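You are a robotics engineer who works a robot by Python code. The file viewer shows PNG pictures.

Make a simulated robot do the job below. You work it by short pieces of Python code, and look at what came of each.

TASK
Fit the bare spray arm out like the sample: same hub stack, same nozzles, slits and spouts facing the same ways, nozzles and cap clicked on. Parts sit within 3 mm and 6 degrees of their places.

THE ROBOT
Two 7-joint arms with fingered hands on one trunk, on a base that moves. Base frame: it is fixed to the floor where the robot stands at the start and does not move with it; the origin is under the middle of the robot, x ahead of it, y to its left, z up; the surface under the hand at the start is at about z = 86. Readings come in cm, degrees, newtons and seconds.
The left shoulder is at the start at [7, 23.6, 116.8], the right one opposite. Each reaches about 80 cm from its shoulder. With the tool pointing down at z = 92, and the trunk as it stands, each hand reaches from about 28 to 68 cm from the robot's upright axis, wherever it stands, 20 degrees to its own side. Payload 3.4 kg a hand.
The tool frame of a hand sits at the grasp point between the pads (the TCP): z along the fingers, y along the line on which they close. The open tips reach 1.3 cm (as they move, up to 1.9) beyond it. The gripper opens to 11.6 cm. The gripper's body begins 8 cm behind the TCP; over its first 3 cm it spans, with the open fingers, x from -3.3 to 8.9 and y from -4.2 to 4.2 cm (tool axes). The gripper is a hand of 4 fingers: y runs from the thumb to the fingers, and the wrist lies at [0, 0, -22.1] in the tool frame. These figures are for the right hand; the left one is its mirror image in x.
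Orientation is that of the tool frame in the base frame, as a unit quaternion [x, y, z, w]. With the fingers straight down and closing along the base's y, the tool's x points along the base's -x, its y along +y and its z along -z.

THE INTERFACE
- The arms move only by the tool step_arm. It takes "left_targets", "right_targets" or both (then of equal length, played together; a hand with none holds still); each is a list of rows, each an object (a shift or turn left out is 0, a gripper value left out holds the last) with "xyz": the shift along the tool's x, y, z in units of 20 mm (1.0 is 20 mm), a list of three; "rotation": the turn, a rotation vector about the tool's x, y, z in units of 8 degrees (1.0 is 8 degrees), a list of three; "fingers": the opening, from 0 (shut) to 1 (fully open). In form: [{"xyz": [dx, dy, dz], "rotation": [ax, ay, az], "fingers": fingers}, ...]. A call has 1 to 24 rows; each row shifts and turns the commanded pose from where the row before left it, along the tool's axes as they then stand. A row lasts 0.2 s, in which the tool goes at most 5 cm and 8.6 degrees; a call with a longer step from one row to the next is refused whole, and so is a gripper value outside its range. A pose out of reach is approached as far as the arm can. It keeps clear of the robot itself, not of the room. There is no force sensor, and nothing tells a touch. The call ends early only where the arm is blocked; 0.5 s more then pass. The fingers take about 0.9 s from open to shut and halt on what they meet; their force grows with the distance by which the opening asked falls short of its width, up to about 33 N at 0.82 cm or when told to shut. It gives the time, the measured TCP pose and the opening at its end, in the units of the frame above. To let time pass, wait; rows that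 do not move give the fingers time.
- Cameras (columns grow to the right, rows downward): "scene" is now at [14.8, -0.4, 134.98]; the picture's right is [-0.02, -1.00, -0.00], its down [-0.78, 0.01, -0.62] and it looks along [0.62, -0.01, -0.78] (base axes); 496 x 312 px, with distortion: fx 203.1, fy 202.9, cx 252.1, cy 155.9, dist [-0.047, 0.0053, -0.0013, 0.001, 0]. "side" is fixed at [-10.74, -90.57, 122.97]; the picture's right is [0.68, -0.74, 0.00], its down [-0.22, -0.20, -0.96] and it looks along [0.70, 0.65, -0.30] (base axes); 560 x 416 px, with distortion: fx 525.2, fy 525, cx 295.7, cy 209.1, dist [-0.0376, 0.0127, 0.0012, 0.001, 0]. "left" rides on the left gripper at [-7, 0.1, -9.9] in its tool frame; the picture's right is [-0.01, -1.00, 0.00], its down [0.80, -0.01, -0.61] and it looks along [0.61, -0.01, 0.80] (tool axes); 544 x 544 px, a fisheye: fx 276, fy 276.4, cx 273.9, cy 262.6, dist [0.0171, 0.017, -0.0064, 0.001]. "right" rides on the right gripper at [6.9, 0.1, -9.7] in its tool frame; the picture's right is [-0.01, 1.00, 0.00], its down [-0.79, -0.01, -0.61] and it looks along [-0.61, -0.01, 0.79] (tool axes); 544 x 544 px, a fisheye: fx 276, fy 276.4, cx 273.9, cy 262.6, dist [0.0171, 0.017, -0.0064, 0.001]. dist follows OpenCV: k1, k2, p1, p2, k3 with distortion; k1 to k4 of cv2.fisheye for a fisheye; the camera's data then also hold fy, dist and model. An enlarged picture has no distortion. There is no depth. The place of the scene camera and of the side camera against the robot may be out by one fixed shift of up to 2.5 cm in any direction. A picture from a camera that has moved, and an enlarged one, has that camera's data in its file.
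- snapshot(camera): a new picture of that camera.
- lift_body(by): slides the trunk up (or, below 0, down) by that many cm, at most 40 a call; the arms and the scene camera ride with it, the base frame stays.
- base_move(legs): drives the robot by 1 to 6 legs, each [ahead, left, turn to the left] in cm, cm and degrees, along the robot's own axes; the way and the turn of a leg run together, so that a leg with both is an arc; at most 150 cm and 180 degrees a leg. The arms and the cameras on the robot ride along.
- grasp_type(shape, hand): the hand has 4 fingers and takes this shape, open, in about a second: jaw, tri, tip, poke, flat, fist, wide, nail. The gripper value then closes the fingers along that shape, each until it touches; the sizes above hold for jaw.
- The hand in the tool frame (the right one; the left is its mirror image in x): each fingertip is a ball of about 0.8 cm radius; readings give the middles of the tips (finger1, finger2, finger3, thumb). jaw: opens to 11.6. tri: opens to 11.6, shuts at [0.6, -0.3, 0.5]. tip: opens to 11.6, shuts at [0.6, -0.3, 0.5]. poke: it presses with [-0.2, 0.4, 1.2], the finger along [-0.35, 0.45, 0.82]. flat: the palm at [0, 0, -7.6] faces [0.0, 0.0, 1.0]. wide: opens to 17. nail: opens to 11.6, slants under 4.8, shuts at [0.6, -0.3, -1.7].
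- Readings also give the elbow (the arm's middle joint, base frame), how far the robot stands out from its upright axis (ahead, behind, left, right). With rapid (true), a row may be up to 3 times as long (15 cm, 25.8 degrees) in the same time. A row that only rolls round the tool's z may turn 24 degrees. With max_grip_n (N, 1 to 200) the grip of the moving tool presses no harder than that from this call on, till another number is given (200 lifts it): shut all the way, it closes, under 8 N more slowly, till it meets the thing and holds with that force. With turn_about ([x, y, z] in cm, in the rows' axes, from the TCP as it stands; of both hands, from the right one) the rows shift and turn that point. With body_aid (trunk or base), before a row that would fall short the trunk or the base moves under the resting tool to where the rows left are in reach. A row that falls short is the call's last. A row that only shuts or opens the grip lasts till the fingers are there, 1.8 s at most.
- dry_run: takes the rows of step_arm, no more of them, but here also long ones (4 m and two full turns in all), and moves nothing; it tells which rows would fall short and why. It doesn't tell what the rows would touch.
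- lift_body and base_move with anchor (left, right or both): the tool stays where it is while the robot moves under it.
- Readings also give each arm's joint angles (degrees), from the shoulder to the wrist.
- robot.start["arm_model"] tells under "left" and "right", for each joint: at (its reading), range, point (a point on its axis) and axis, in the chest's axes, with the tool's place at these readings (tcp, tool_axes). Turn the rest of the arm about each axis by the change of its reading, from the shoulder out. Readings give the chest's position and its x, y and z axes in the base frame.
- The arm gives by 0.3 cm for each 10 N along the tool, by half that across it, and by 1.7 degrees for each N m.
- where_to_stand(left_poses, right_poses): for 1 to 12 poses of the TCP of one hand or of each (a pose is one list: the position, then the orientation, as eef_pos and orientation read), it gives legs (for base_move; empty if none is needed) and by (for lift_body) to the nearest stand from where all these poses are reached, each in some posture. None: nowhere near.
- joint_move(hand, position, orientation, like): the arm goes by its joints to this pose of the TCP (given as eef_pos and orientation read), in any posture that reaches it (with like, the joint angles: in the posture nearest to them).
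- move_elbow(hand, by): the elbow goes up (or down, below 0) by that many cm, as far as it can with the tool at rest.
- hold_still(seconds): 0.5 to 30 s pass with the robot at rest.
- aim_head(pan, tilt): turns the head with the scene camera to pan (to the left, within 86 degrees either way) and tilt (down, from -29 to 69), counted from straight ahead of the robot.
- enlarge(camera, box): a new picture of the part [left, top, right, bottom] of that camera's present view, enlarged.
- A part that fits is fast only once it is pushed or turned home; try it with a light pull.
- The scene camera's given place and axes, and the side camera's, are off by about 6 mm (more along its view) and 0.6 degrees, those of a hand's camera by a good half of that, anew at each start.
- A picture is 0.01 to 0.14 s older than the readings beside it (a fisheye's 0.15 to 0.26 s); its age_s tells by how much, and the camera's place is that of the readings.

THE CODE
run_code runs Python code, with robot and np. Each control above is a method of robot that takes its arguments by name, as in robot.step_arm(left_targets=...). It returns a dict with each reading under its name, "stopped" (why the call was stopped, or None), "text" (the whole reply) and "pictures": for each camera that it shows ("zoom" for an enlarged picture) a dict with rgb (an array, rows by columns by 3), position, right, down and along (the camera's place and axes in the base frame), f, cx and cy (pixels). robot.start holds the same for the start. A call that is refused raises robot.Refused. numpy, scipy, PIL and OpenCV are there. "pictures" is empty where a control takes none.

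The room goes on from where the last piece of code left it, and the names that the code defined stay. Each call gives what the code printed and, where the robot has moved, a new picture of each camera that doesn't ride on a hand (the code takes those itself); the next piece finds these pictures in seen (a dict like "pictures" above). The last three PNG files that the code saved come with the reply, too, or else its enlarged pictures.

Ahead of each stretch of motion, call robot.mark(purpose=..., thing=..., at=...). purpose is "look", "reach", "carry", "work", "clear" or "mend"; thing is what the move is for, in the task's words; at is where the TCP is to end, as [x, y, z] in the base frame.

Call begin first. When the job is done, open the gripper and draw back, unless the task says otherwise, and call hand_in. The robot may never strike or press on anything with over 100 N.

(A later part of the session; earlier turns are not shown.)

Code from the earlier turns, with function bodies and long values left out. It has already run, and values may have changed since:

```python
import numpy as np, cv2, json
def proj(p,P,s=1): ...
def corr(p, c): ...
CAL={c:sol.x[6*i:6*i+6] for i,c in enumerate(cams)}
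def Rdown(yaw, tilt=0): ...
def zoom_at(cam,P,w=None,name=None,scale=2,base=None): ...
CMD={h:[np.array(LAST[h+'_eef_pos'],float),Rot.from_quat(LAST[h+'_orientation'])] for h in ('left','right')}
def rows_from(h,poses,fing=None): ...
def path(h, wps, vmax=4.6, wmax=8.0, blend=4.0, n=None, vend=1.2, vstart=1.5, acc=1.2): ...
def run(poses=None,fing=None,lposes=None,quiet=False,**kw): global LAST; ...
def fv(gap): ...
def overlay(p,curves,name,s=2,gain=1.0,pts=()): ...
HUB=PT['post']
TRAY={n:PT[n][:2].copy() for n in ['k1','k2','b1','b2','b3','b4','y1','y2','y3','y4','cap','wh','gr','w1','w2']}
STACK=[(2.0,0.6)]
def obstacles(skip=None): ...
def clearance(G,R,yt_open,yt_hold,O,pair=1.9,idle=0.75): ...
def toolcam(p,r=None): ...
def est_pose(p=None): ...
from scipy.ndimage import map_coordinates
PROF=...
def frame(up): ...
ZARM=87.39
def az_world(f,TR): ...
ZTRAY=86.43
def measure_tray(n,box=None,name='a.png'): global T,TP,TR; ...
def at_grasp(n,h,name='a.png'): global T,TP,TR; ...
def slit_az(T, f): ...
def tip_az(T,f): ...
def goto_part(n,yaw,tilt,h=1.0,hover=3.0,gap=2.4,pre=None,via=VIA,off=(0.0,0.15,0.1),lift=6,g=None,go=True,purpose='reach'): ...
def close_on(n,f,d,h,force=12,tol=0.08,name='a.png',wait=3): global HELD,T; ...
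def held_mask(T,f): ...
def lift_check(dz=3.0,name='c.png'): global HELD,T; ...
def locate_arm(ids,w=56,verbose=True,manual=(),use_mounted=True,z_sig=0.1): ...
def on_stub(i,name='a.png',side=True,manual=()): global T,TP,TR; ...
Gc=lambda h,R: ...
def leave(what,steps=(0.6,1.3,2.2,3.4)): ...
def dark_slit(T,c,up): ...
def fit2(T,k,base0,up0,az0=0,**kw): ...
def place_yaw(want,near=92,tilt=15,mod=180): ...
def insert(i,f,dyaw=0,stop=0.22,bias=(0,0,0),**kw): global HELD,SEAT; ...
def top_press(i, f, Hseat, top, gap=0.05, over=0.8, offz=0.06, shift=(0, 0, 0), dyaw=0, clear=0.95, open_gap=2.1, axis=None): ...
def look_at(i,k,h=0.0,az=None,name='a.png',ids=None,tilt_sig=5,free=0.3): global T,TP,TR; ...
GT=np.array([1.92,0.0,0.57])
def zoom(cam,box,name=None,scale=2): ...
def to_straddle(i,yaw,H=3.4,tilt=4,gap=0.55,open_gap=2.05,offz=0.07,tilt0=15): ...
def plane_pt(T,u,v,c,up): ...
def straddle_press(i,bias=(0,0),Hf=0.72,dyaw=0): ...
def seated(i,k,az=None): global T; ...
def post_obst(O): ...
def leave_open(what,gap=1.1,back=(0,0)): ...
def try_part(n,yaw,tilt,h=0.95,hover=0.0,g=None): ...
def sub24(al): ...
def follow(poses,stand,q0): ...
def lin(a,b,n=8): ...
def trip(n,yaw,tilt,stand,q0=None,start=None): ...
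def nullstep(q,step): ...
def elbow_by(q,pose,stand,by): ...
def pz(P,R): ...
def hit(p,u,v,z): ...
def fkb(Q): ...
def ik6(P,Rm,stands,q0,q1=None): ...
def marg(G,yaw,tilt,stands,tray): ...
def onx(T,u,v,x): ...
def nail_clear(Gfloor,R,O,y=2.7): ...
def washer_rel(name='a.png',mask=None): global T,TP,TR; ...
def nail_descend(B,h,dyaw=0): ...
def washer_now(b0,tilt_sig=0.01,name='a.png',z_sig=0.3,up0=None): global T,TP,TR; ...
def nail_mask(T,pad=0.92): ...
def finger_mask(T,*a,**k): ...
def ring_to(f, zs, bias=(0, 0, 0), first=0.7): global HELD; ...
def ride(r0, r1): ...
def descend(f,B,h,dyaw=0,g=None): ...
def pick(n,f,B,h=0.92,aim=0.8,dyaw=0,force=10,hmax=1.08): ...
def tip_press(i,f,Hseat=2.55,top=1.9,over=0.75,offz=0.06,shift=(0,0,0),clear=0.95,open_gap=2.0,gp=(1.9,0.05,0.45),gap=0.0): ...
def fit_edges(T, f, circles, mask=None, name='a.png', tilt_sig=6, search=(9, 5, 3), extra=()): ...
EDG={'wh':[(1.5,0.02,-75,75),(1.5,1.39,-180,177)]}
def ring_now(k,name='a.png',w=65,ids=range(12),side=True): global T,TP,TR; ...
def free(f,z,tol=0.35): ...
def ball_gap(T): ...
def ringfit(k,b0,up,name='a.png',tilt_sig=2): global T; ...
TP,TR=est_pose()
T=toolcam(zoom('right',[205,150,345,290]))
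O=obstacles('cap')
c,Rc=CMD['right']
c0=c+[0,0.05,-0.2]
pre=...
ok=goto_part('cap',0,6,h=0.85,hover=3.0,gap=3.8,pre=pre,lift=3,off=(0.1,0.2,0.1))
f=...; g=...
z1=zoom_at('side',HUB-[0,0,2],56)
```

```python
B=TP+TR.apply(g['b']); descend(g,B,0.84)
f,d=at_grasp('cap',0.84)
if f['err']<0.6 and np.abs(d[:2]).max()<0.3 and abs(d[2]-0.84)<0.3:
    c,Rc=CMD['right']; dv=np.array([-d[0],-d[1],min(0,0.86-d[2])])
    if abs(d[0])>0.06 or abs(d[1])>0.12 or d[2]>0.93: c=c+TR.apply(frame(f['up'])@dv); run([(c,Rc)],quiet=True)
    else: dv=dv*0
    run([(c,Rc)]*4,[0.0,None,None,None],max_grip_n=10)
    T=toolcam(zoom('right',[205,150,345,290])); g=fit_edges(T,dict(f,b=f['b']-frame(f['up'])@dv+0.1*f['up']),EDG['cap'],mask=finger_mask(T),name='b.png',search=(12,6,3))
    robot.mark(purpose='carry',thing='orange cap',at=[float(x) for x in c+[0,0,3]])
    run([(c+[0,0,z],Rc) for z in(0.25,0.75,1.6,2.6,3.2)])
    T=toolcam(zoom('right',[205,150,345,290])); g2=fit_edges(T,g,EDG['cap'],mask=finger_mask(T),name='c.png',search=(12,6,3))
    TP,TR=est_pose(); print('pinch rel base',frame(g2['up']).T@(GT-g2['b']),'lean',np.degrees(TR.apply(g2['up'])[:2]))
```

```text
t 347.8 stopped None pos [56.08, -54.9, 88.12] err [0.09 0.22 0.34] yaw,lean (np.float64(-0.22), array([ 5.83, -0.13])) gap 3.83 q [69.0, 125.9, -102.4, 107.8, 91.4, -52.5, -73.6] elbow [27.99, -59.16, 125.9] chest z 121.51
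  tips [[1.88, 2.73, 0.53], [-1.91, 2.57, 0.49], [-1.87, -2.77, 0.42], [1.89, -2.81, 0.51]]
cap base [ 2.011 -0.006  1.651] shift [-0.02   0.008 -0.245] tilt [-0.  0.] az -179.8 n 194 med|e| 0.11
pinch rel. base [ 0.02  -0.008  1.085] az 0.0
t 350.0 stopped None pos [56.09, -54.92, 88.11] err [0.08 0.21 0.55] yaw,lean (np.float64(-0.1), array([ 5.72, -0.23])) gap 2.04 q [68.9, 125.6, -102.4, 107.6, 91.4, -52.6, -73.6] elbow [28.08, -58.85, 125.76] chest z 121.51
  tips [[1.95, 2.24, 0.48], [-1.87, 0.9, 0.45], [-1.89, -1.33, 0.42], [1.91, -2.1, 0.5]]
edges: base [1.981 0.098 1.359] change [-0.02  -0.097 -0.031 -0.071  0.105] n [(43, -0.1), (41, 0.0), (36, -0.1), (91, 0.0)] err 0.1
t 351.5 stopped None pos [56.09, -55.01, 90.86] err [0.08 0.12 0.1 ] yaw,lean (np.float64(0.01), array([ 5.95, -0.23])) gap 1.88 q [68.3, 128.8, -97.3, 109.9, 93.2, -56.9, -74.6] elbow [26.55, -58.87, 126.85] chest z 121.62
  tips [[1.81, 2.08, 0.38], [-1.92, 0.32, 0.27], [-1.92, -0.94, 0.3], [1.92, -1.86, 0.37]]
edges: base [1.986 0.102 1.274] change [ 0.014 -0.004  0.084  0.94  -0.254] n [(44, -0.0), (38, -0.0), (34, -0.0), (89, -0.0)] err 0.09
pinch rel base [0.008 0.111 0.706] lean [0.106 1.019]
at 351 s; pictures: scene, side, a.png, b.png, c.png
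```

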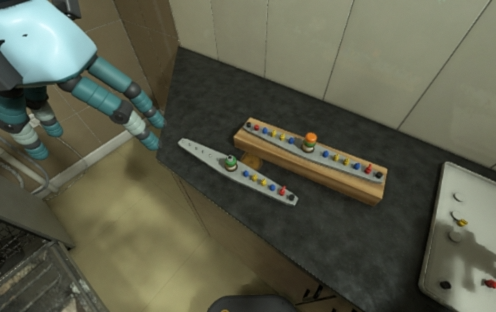

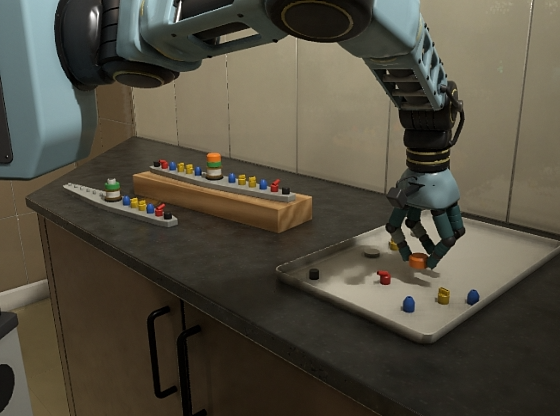

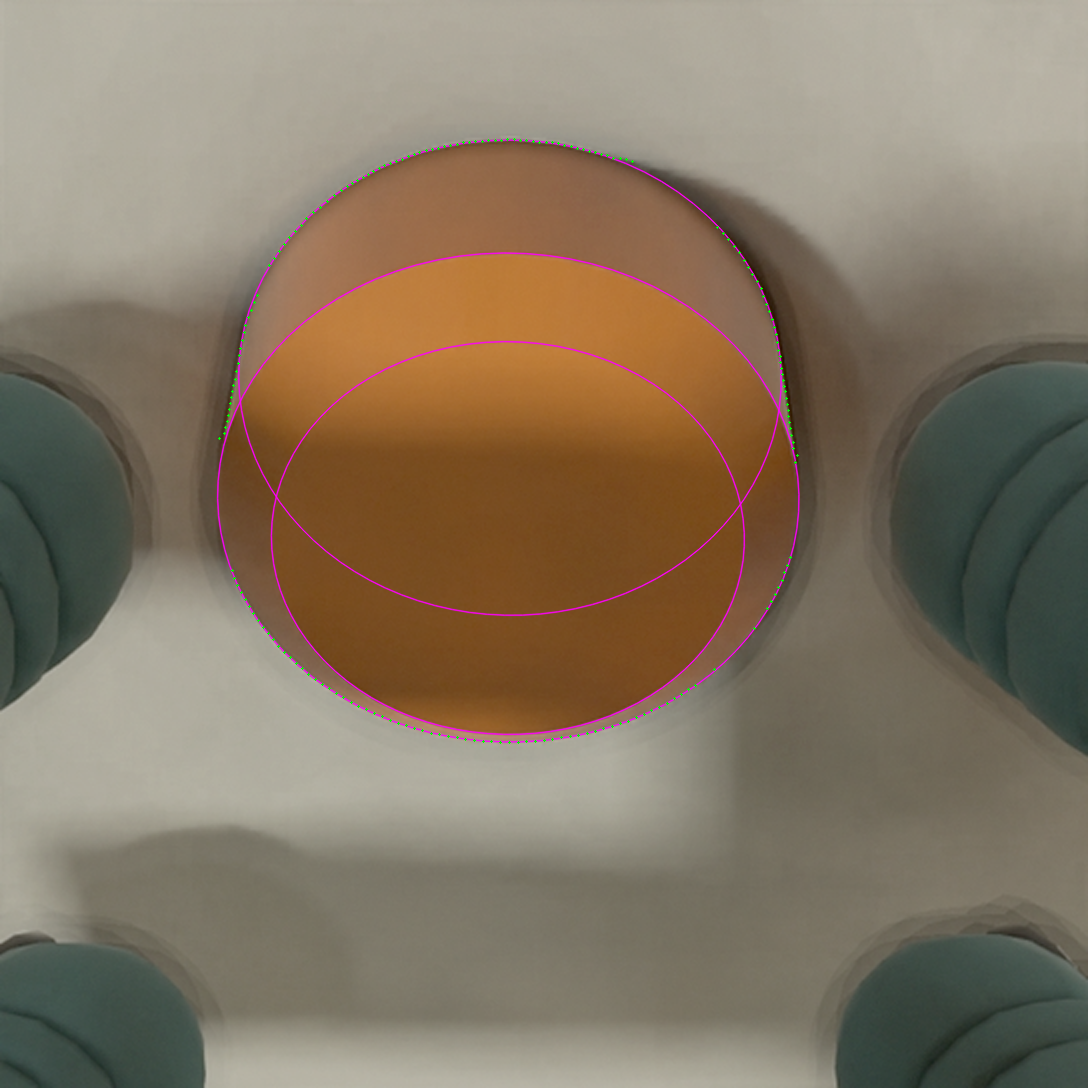

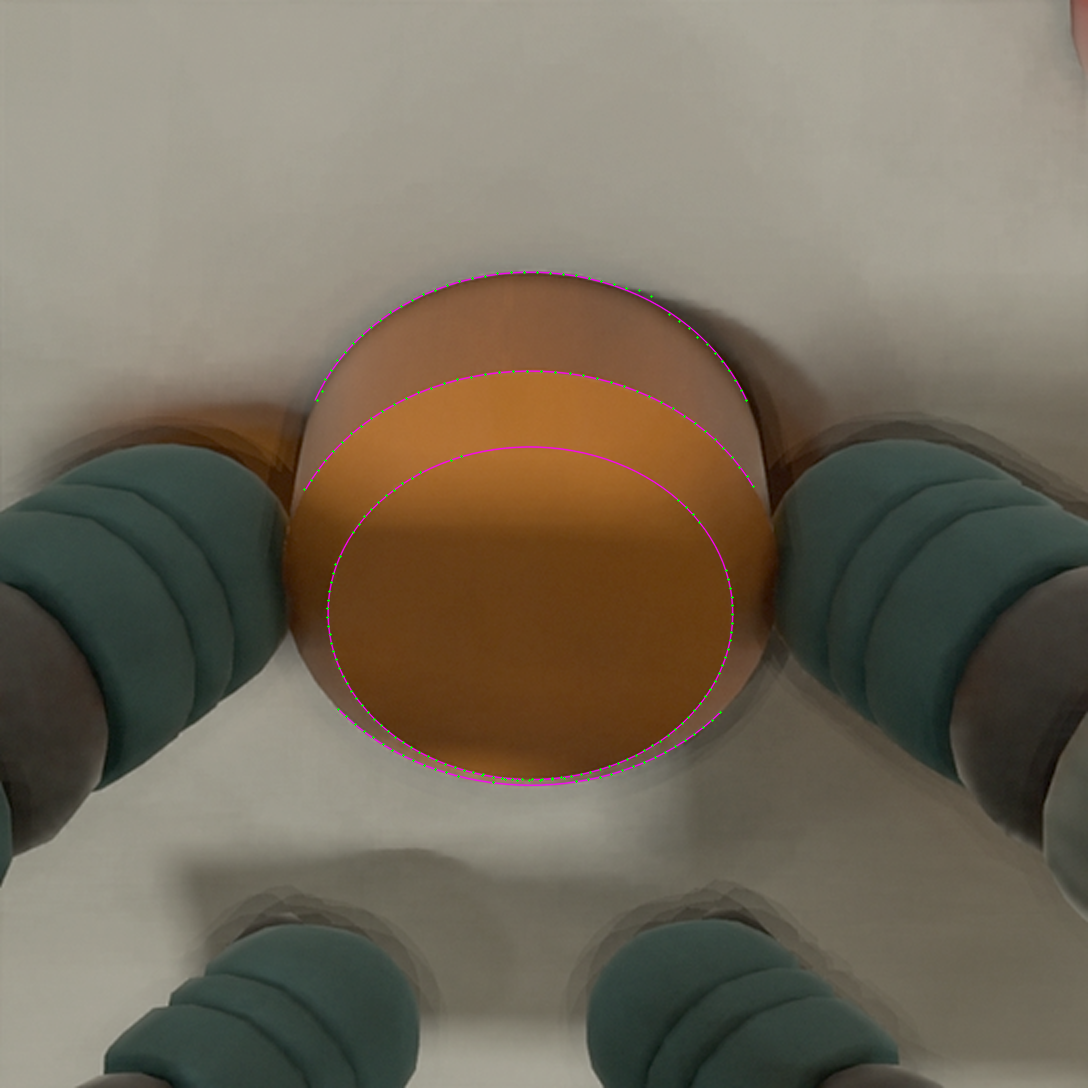

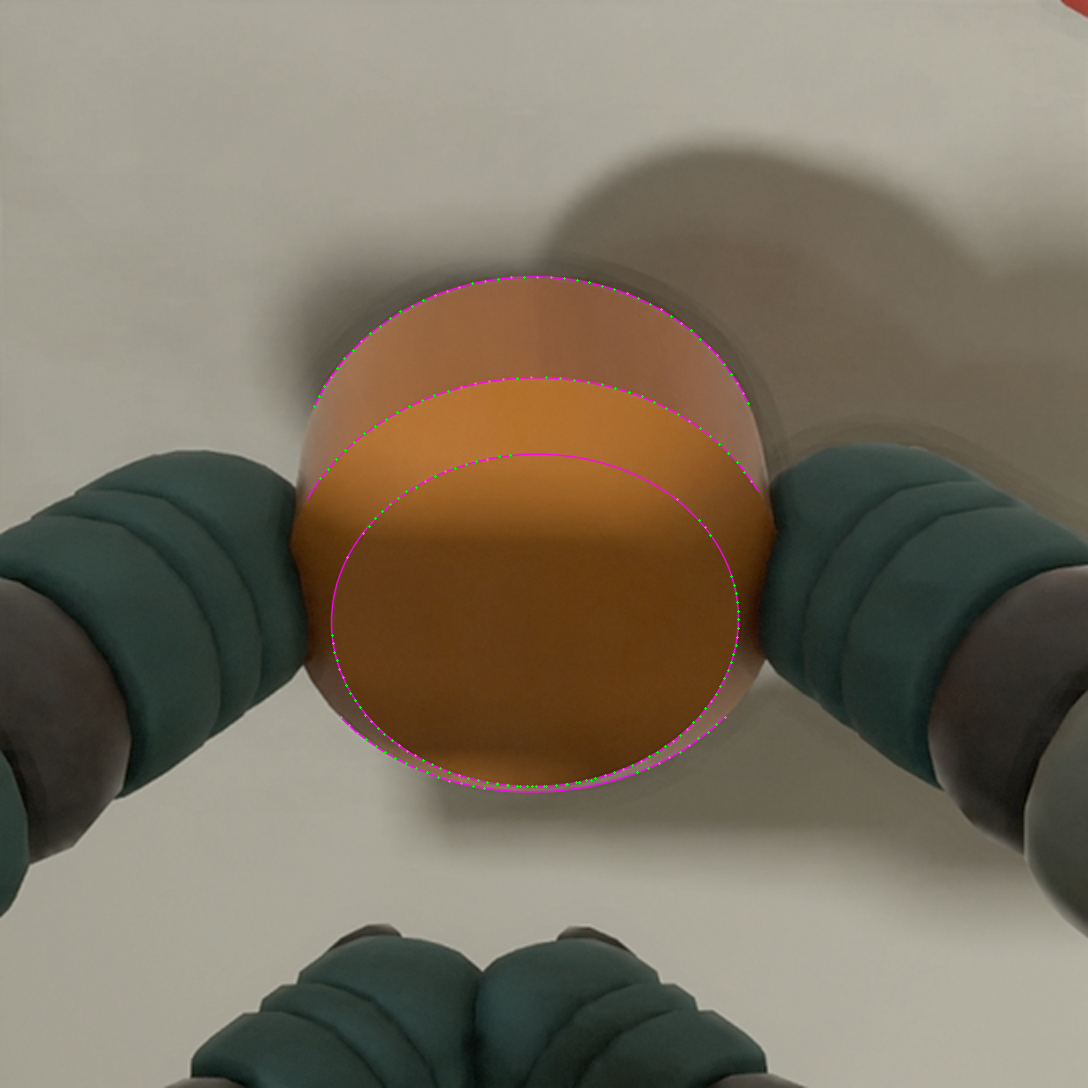

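```python
HELD=dict(g2,n='cap',h=0.71); c,Rc=CMD['right']; R1=Rdown(12,6)
goal=HUB+[0,0,1.3]-R1.apply(HELD['b'])-np.array([0.12,0.3,0.1])
wps=[(c+[0.5,5,3.0],Rc),(np.array([55,-24,97.5]),Rdown(5,6)),(np.array([48.0,2,98.3]),Rdown(10,6)),(goal+[0,-1.5,1.6],R1),(goal,R1)]
pp=path('right',wps,vmax=4.6,vstart=1.2,vend=0.6,acc=1.0,blend=5); print(len(pp))
r=robot.dry_run(right_targets=rows_from('right',pp[:24])); print(r['text'][:100])
if 'every row' in r['text']:
    robot.mark(purpose='carry',thing='orange cap',at=[float(x) for x in goal])
    run(pp); del TRAY['cap']
    f=ring_now('cap'); print(f['b'])
```

```text
20
every row is in reach
right fingertips at the last pose, as now bent (base frame): [[43.5, 19.1, 94.
t 356.7 stopped None pos [45.74, 17.52, 95.18] err [-0.04  0.25  0.21] yaw,lean (np.float64(12.19), array([5.97, 1.21])) gap 1.9 q [78.3, -0.9, -80.6, 62.7, 69.0, -92.5, -4.8] elbow [44.83, -13.73, 116.34] chest z 121.54
  tips [[1.81, 2.08, 0.38], [-1.92, 0.32, 0.27], [-1.92, -0.94, 0.3], [1.92, -1.86, 0.37]]
marks [(0, 0.77, 0.41), (1, 0.83, 0.39), (2, 0.88, 0.35), (3, 0.9, 0.32), (4, 0.94, 0.28), (5, 0.94, 0.24)] used [(1, 0.003), (2, 0.001), (3, 0.005), (4, 0.003), (5, 0.001)] dpose [-0.014  0.143 -0.101  0.164  0.014  0.08 ]
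edges: base [1.945 0.125 1.283] change [-0.042 -0.023 -0.004 -0.151 -0.044] n [(44, -0.0), (38, -0.1), (37, 0.1), (106, -0.0)] err 0.09
base - post top [-0.014  0.1    1.272] lean [-0.186  0.88 ] TP-CMD [0.066 0.379 0.079]
[1.945 0.125 1.283]
at 357 s; pictures: scene, side, a.png, b.png
```

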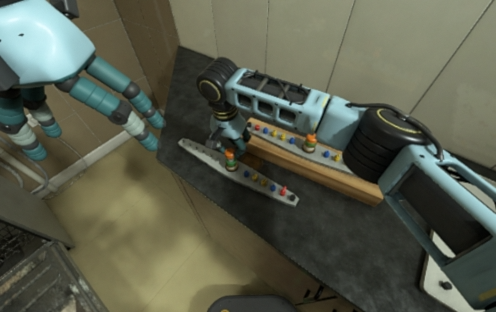

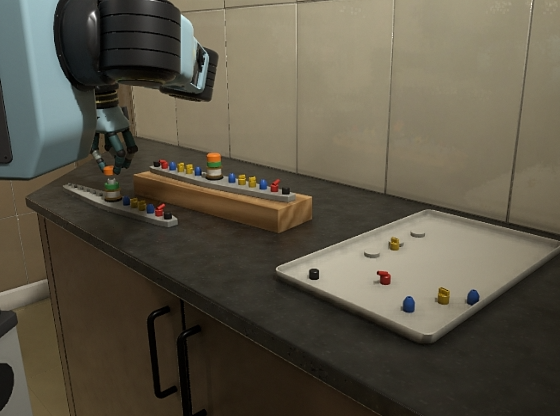

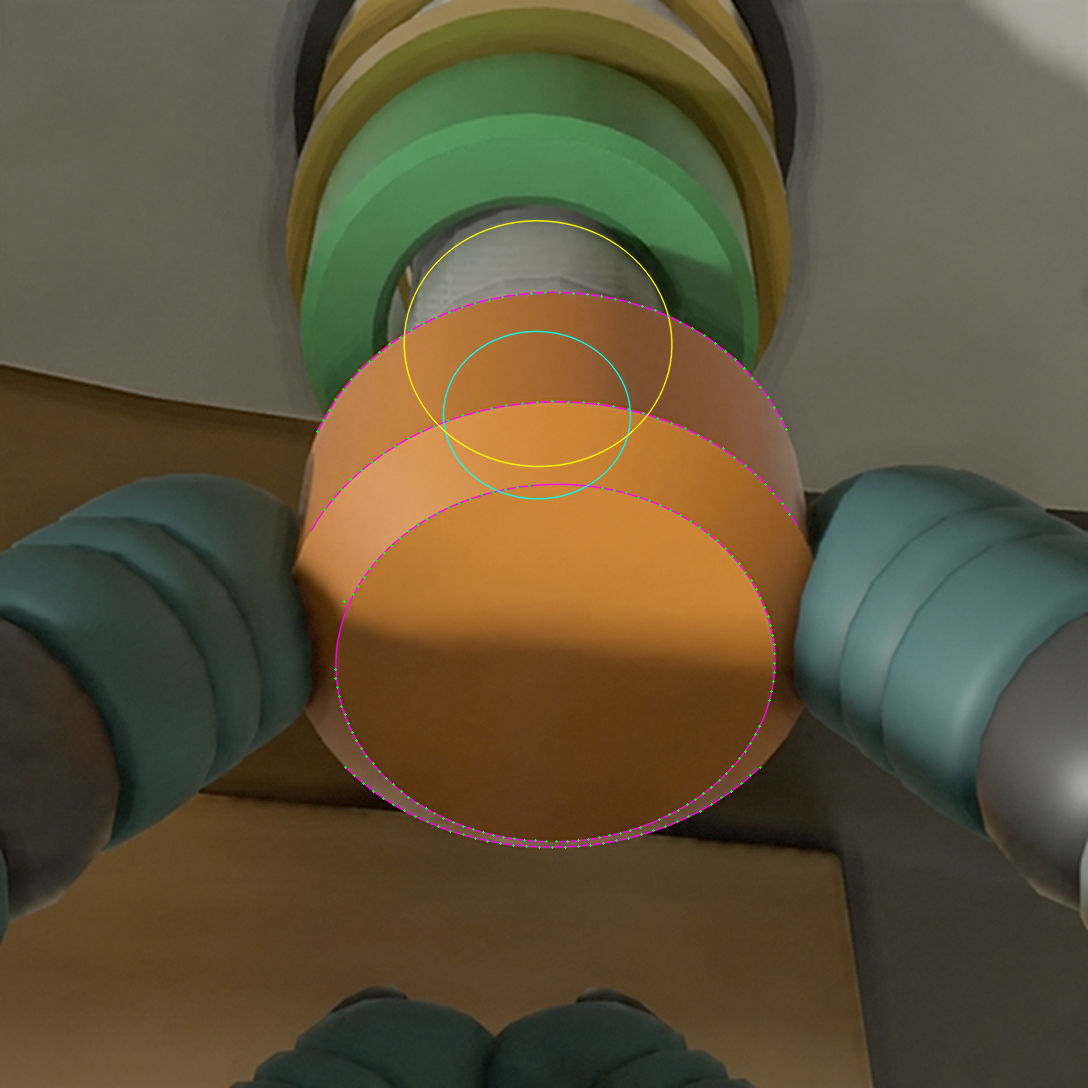

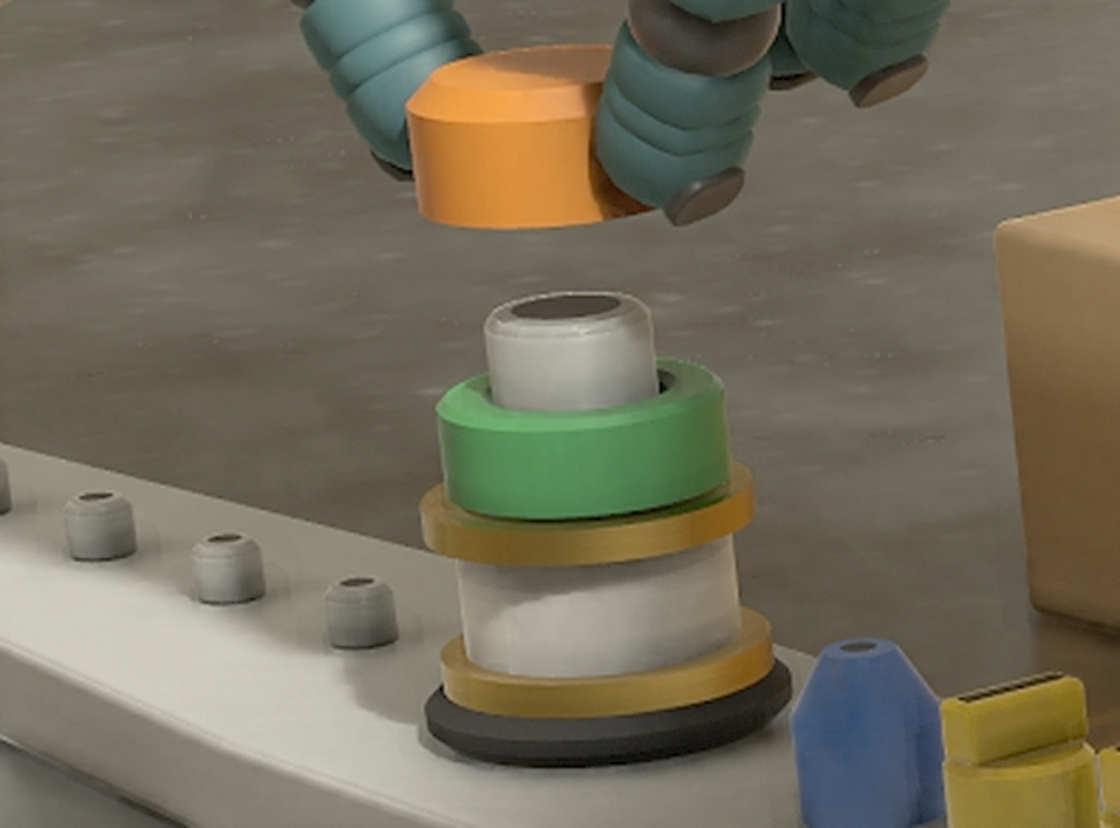

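```python
robot.mark(purpose='work',thing='orange cap, set on the post',at=[float(x) for x in CMD['right'][0]-[0,0,2.1]])
ring_to(f,[0.8,0.4,0.1,-0.2,-0.45],bias=(0,0.11,0))
f=ring_now('cap'); print(f['b'])
```

```text
t 358.2 stopped None pos [45.79, 17.44, 93.4] err [-0.    0.16  0.15] yaw,lean (np.float64(12.19), array([5.86, 1.2 ])) gap 1.83 q [77.4, -0.9, -82.7, 61.9, 69.3, -90.0, -4.8] elbow [44.45, -13.66, 116.12] chest z 121.63
  tips [[1.81, 2.08, 0.38], [-1.92, 0.32, 0.27], [-1.92, -0.94, 0.3], [1.92, -1.86, 0.37]]
marks [(0, 0.78, 0.38), (1, 0.83, 0.38), (2, 0.89, 0.33), (3, 0.91, 0.29), (4, 0.94, 0.27), (5, 0.95, 0.24), (6, 'b', 0.69)] used [(1, 0.001), (2, 0.001), (3, 0.002), (4, 0.0), (5, 0.0), (6, 0.005)] dpose [ 0.048  0.042 -0.026  0.174  0.016  0.116]
edges: base [1.98  0.127 1.281] change [ 0.035 -0.002 -0.002 -0.081 -1.833] n [(44, 0.0), (38, -0.1), (37, 0.0), (105, -0.1)] err 0.13
base - post top [ 0.038 -0.035 -0.448] lean [1.719 1.23 ] TP-CMD [0.141 0.238 0.08 ]
[1.98  0.127 1.281]
at 358 s; pictures: scene, side, a.png, b.png
```

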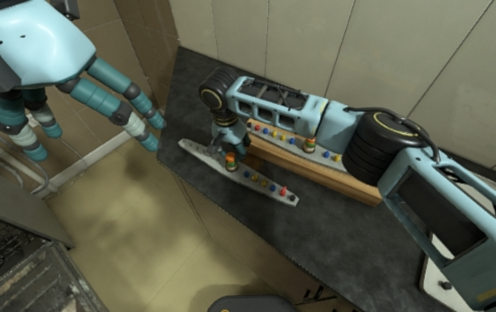

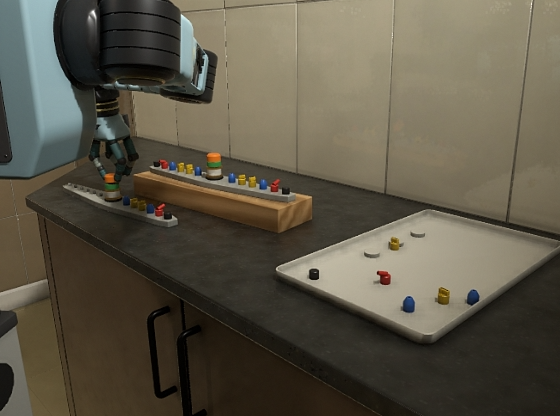

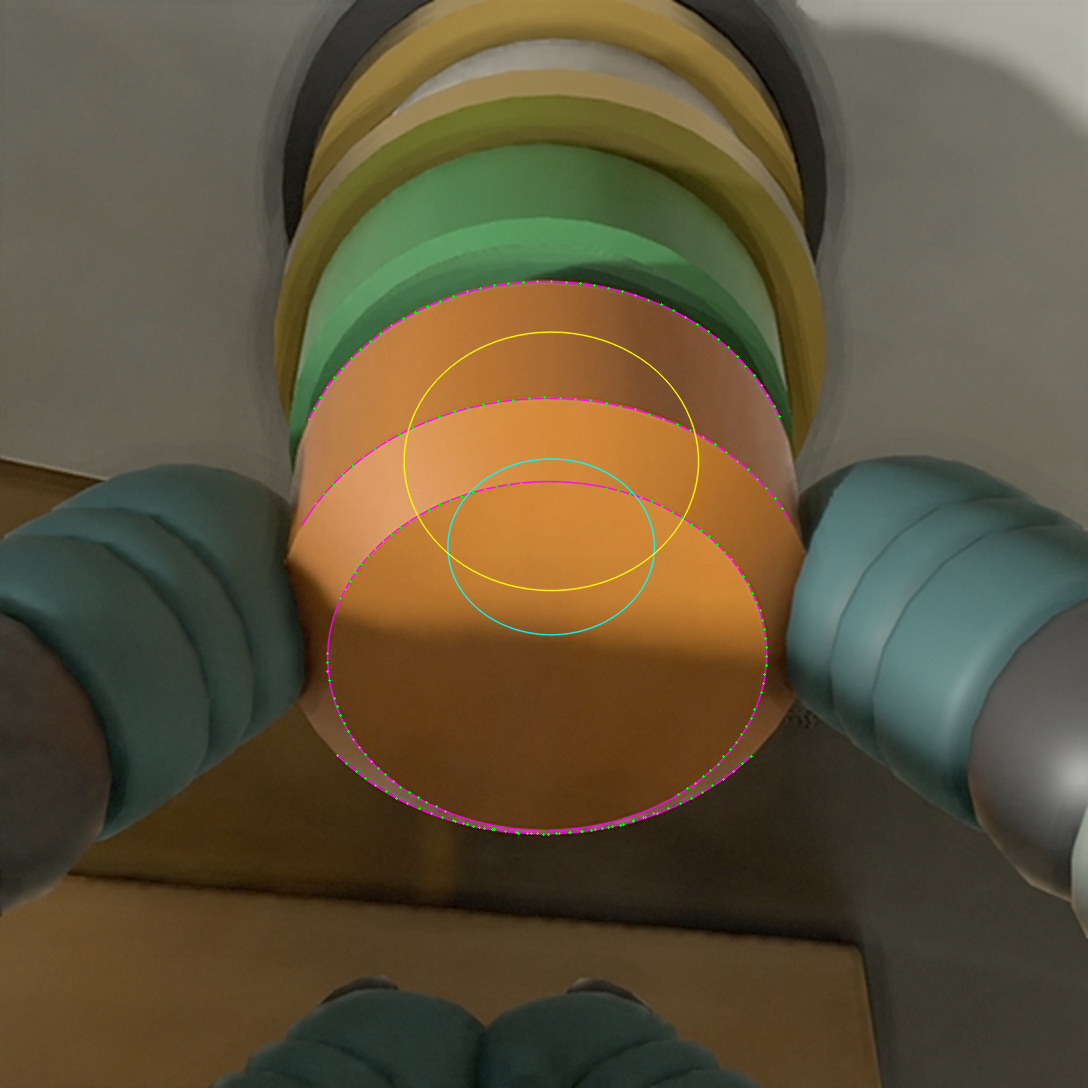

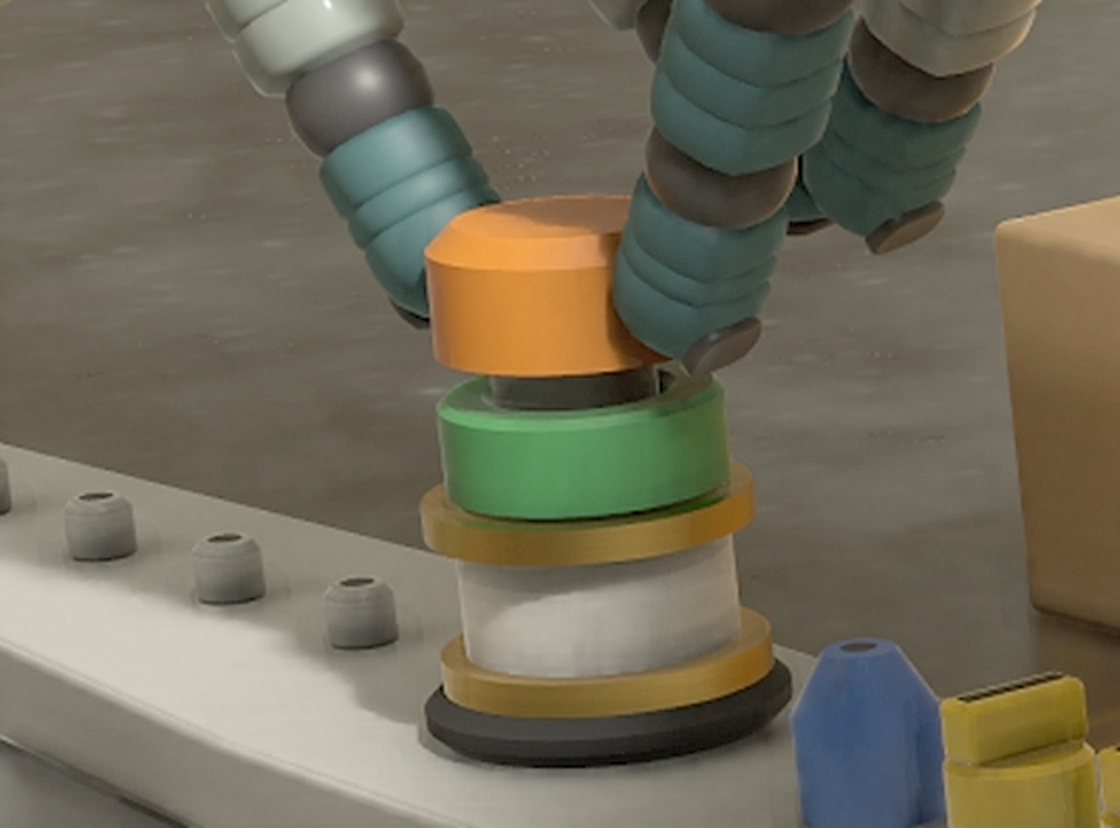

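```python
ring_to(f,[-0.62,-0.8,-0.95],bias=(0,0.0,0))
f=ring_now('cap'); print(f['b'])
```

```text
t 359.0 stopped None pos [45.76, 17.56, 93.17] err [0.   0.25 0.42] yaw,lean (np.float64(12.19), array([5.86, 1.2 ])) gap 1.75 q [77.1, -1.2, -82.9, 61.4, 69.1, -89.7, -5.0] elbow [44.37, -13.69, 115.73] chest z 121.64
  tips [[1.81, 2.08, 0.38], [-1.92, 0.32, 0.27], [-1.92, -0.94, 0.3], [1.92, -1.98, 0.45]]
marks [(0, 0.78, 0.38), (1, 0.85, 0.36), (2, 0.89, 0.34), (3, 0.93, 0.29), (4, 0.94, 0.26), (5, 0.95, 0.26), (6, 'b', 0.73)] used [(1, 0.0), (2, 0.002), (3, 0.001), (4, 0.003), (5, 0.001), (6, 0.006)] dpose [ 0.073  0.031 -0.057  0.195  0.014  0.056]
edges: base [1.962 0.082 1.319] change [-0.023  0.045 -0.036 -1.476  1.438] n [(44, 0.0), (40, -0.0), (37, 0.0), (111, -0.0)] err 0.1
base - post top [ 0.043 -0.016 -0.744] lean [ 0.586 -0.525] TP-CMD [0.153 0.262 0.323]
[1.962 0.082 1.319]
at 359 s; pictures: scene, side, a.png, b.png
```

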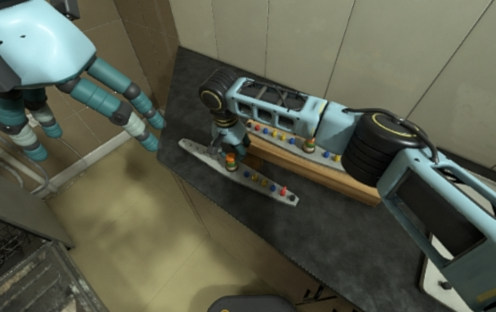

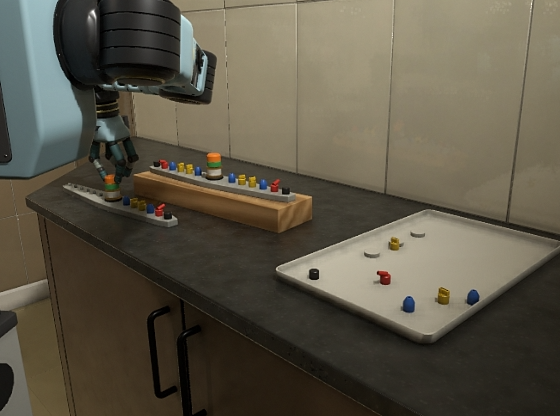

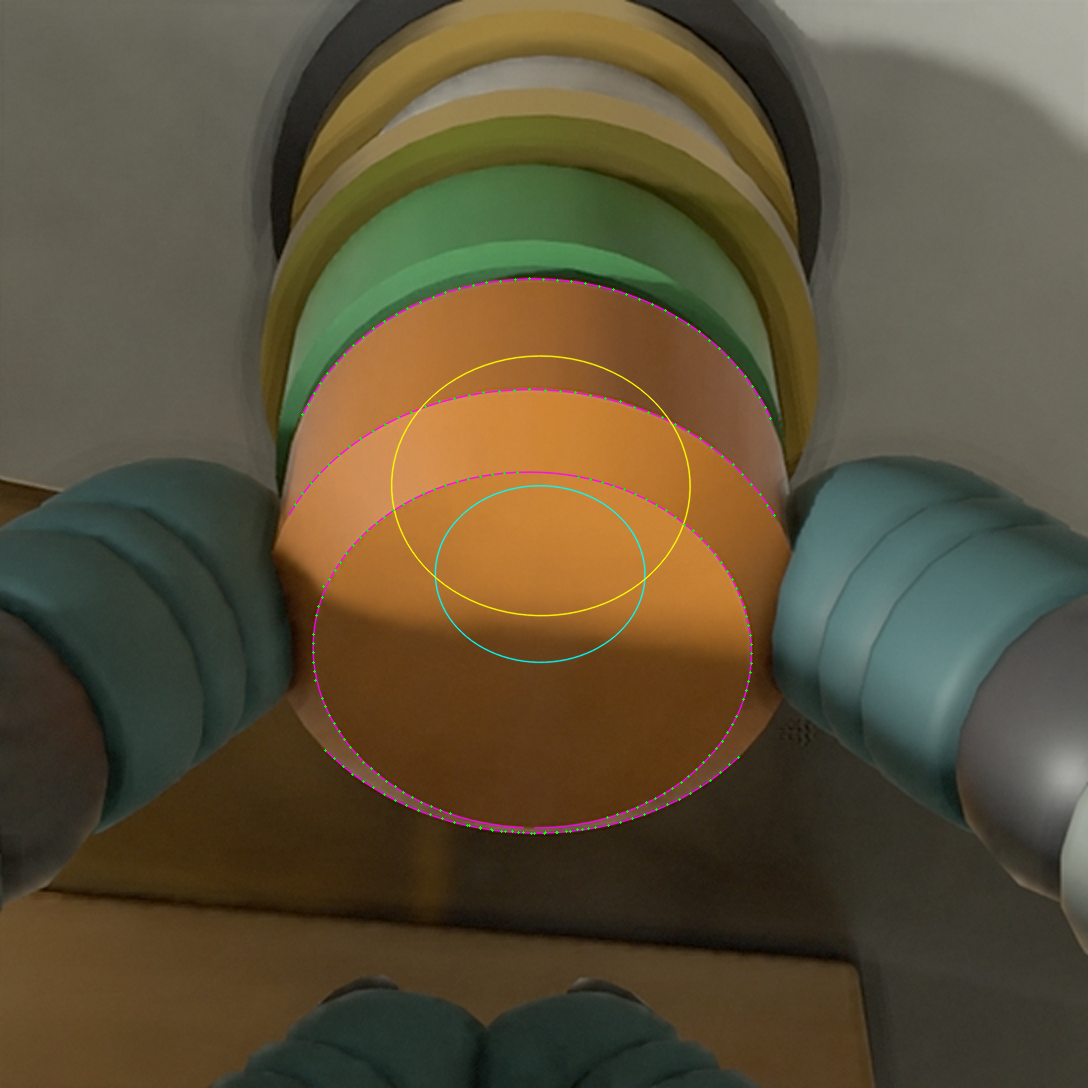

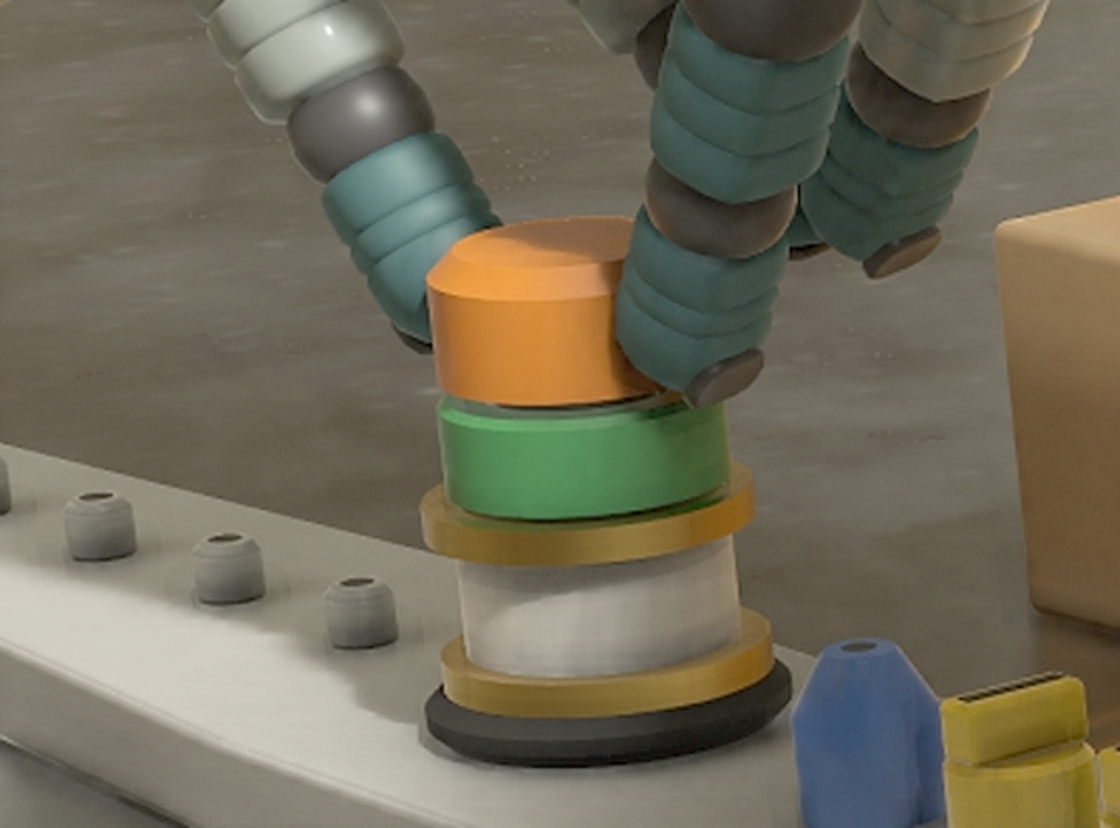

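```python
HELD=f; c,Rc=CMD['right']
robot.mark(purpose='work',thing='orange cap, pressed home',at=[float(x) for x in c-[0,0,0.5]])
run([(c+[0,0,-z],Rc) for z in (0.2,0.4,0.6)],max_grip_n=16)
f=ring_now('cap'); print(f['b'])
```

```text
t 359.9 stopped None pos [45.62, 17.55, 92.81] err [-0.14  0.24  0.66] yaw,lean (np.float64(12.3), array([5.74, 1.19])) gap 1.81 q [76.7, -1.4, -82.9, 60.7, 68.9, -89.3, -5.4] elbow [44.18, -13.55, 115.91] chest z 121.66
  tips [[1.83, 1.98, 0.44], [-1.97, 0.22, 0.17], [-1.87, -0.78, 0.29], [1.9, -1.9, 0.32]]
marks [(0, 0.79, 0.39), (1, 0.85, 0.36), (2, 0.9, 0.33), (3, 0.93, 0.29), (4, 0.95, 0.26), (5, 0.96, 0.25), (6, 'b', 0.71)] used [(1, 0.001), (2, 0.003), (3, 0.001), (4, 0.003), (5, 0.001), (6, 0.005)] dpose [ 0.148  0.054 -0.033  0.092  0.007  0.177]
edges: base [1.914 0.08  1.129] change [-0.026 -0.001  0.194  0.403  1.208] n [(44, 0.0), (36, 0.0), (37, -0.0), (96, -0.0)] err 0.08
base - post top [ 0.021  0.001 -0.843] lean [-0.487 -0.476] TP-CMD [0.107 0.274 0.625]
[1.914 0.08  1.129]
at 360 s; pictures: scene, side, a.png, b.png
```

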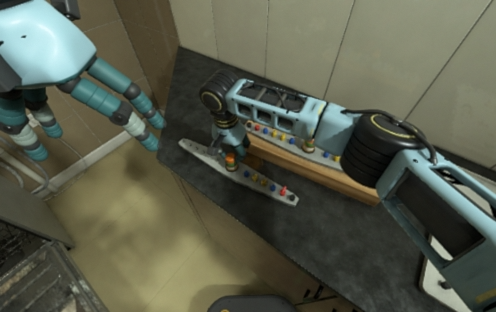

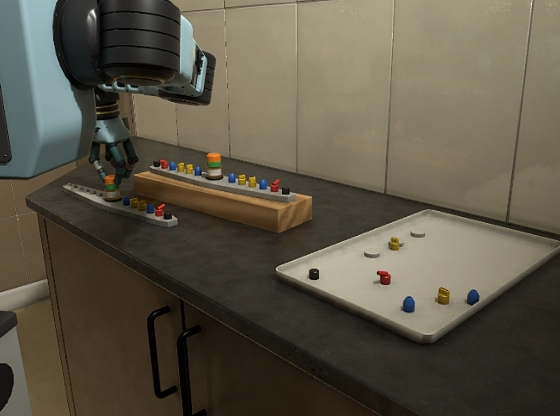

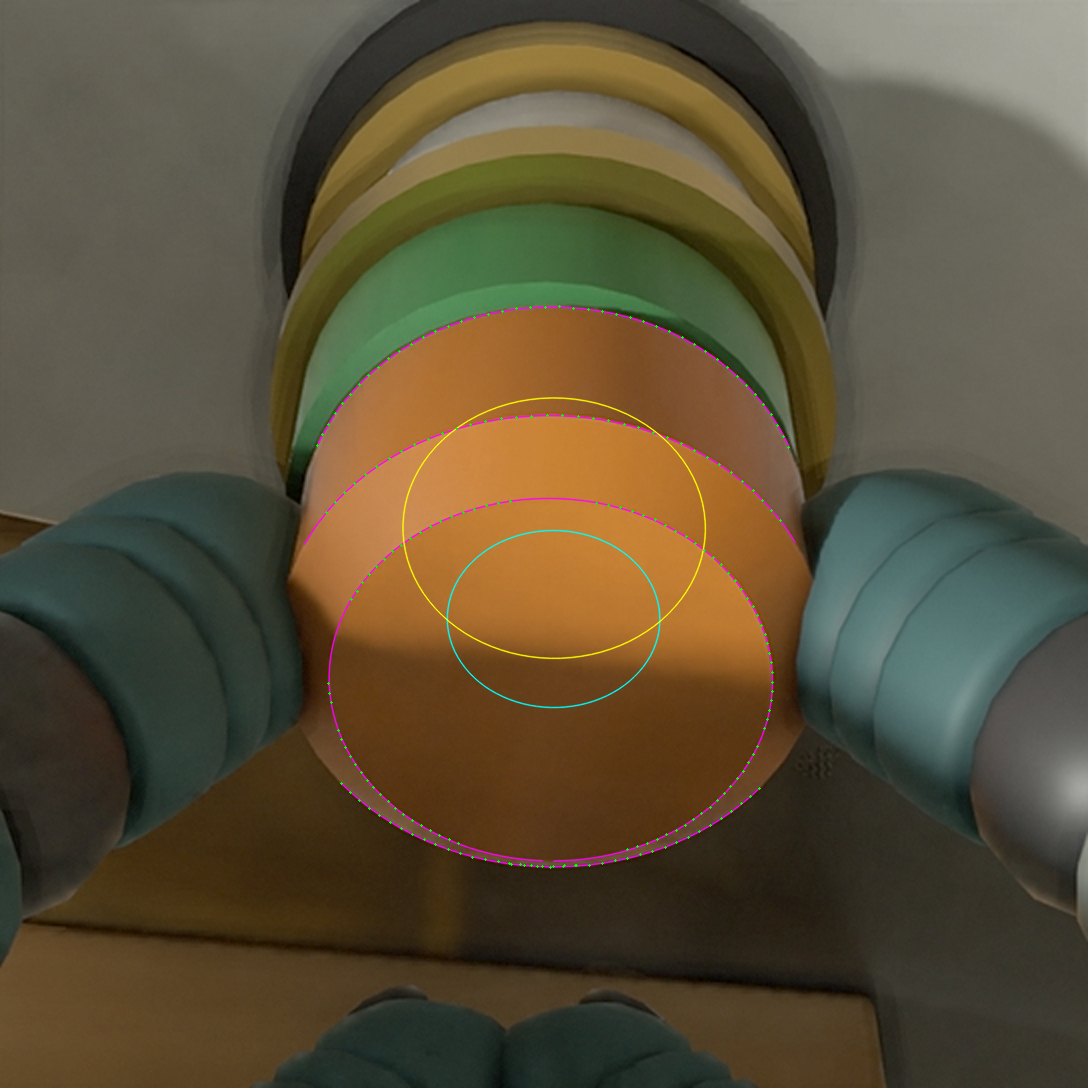

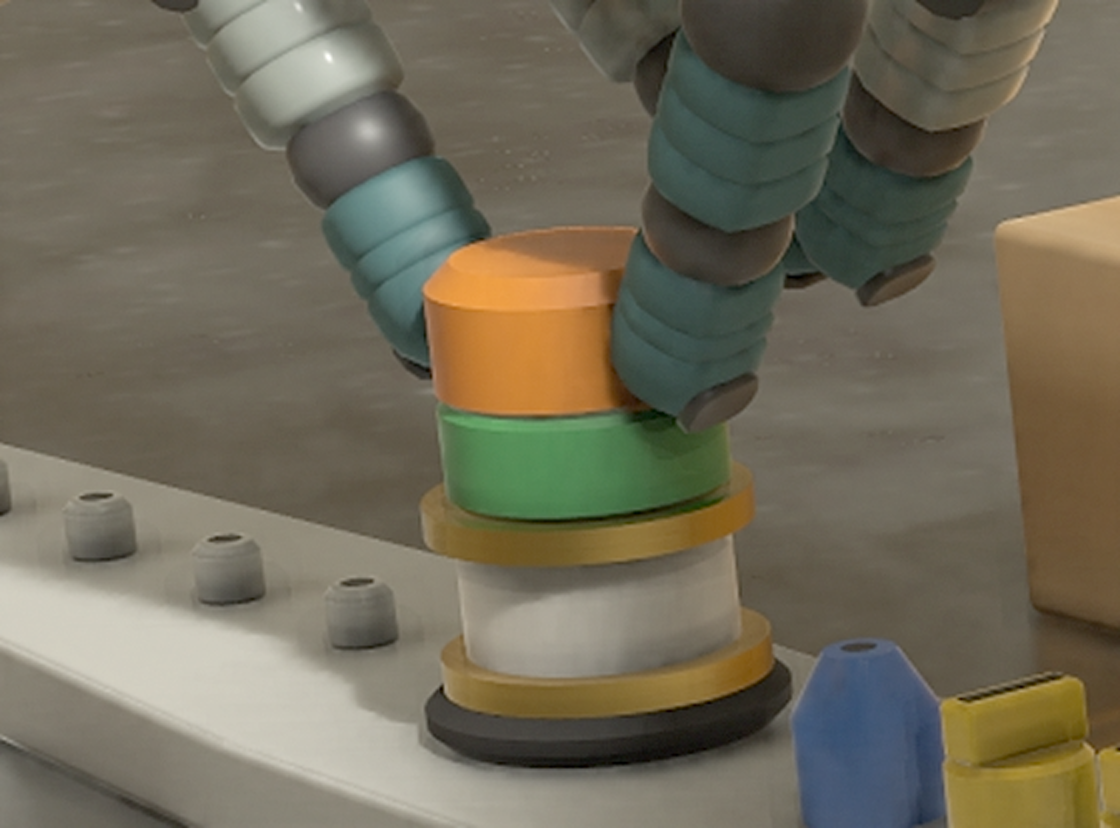

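```python
def hubcrop(P,name=None):
    p=zoom_at('side',P,40); q=corr(p,CAL['side']); return p,q
def edge_heights(P0,z0,name):
    p,q=hubcrop(np.array([*P0,z0+3.6])); v=(np.array([*P0,0])-q['position']); v[2]=0; v/=np.linalg.norm(v); n=np.array([-v[1],v[0],0])
    out=[]
    for a in (0,0.4):
        zs=np.arange(2.0,5.7,0.005); Pp=np.array([[*(np.array([*P0,0])-v*np.sqrt(1.52**2-a*a)+n*a)[:2],z0+z] for z in zs]); uv=proj(q,Pp)
        I=np.stack([map_coordinates(p['rgb'][...,c].astype(float),[uv[:,1],uv[:,0]],order=1) for c in range(3)],1); g=np.linalg.norm(I[4:]-I[:-4],axis=1)
        from scipy.signal import find_peaks
        pk,_=find_peaks(g,height=4,distance=8); out.append([(round(float(zs[k+2]),3),int(g[k])) for k in pk])
    overlay(p,[],name,gain=1.3); return out
for o in edge_heights(HUB[:2],ZARM,'a.png'): print('ours',o)
for o in edge_heights(np.array([59.8,0]),92.4,'b.png'): print('sample',o)
```

```text
ours [(2.06, 18), (2.18, 4), (2.245, 12), (2.285, 21), (2.635, 4), (2.685, 19), (2.775, 24), (2.84, 51), (2.97, 4), (3.025, 4), (3.325, 4), (3.525, 4), (3.84, 12), (3.895, 4), (3.96, 28), (4.04, 41), (5.19, 7), (5.235, 23), (5.605, 14)]
ours [(2.02, 6), (2.075, 19), (2.24, 5), (2.29, 9), (2.395, 4), (2.7, 8), (2.795, 20), (2.85, 30), (2.91, 7), (3.165, 4), (3.85, 15), (3.98, 48), (4.045, 73), (4.085, 17), (5.25, 23), (5.61, 9)]
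sample [(2.025, 5), (2.085, 106), (2.15, 18), (2.25, 5), (2.31, 7), (2.35, 21), (2.76, 27), (2.85, 28), (2.92, 72), (3.015, 4), (3.91, 21), (4.035, 72), (5.24, 38), (5.6, 6)]
sample [(2.025, 78), (2.11, 9), (2.155, 14), (2.35, 14), (2.78, 8), (2.86, 26), (2.92, 63), (2.96, 8), (3.07, 4), (3.915, 22), (3.96, 4), (4.04, 83), (5.24, 39), (5.59, 7)]
at 360 s; pictures: a.png, b.png
```

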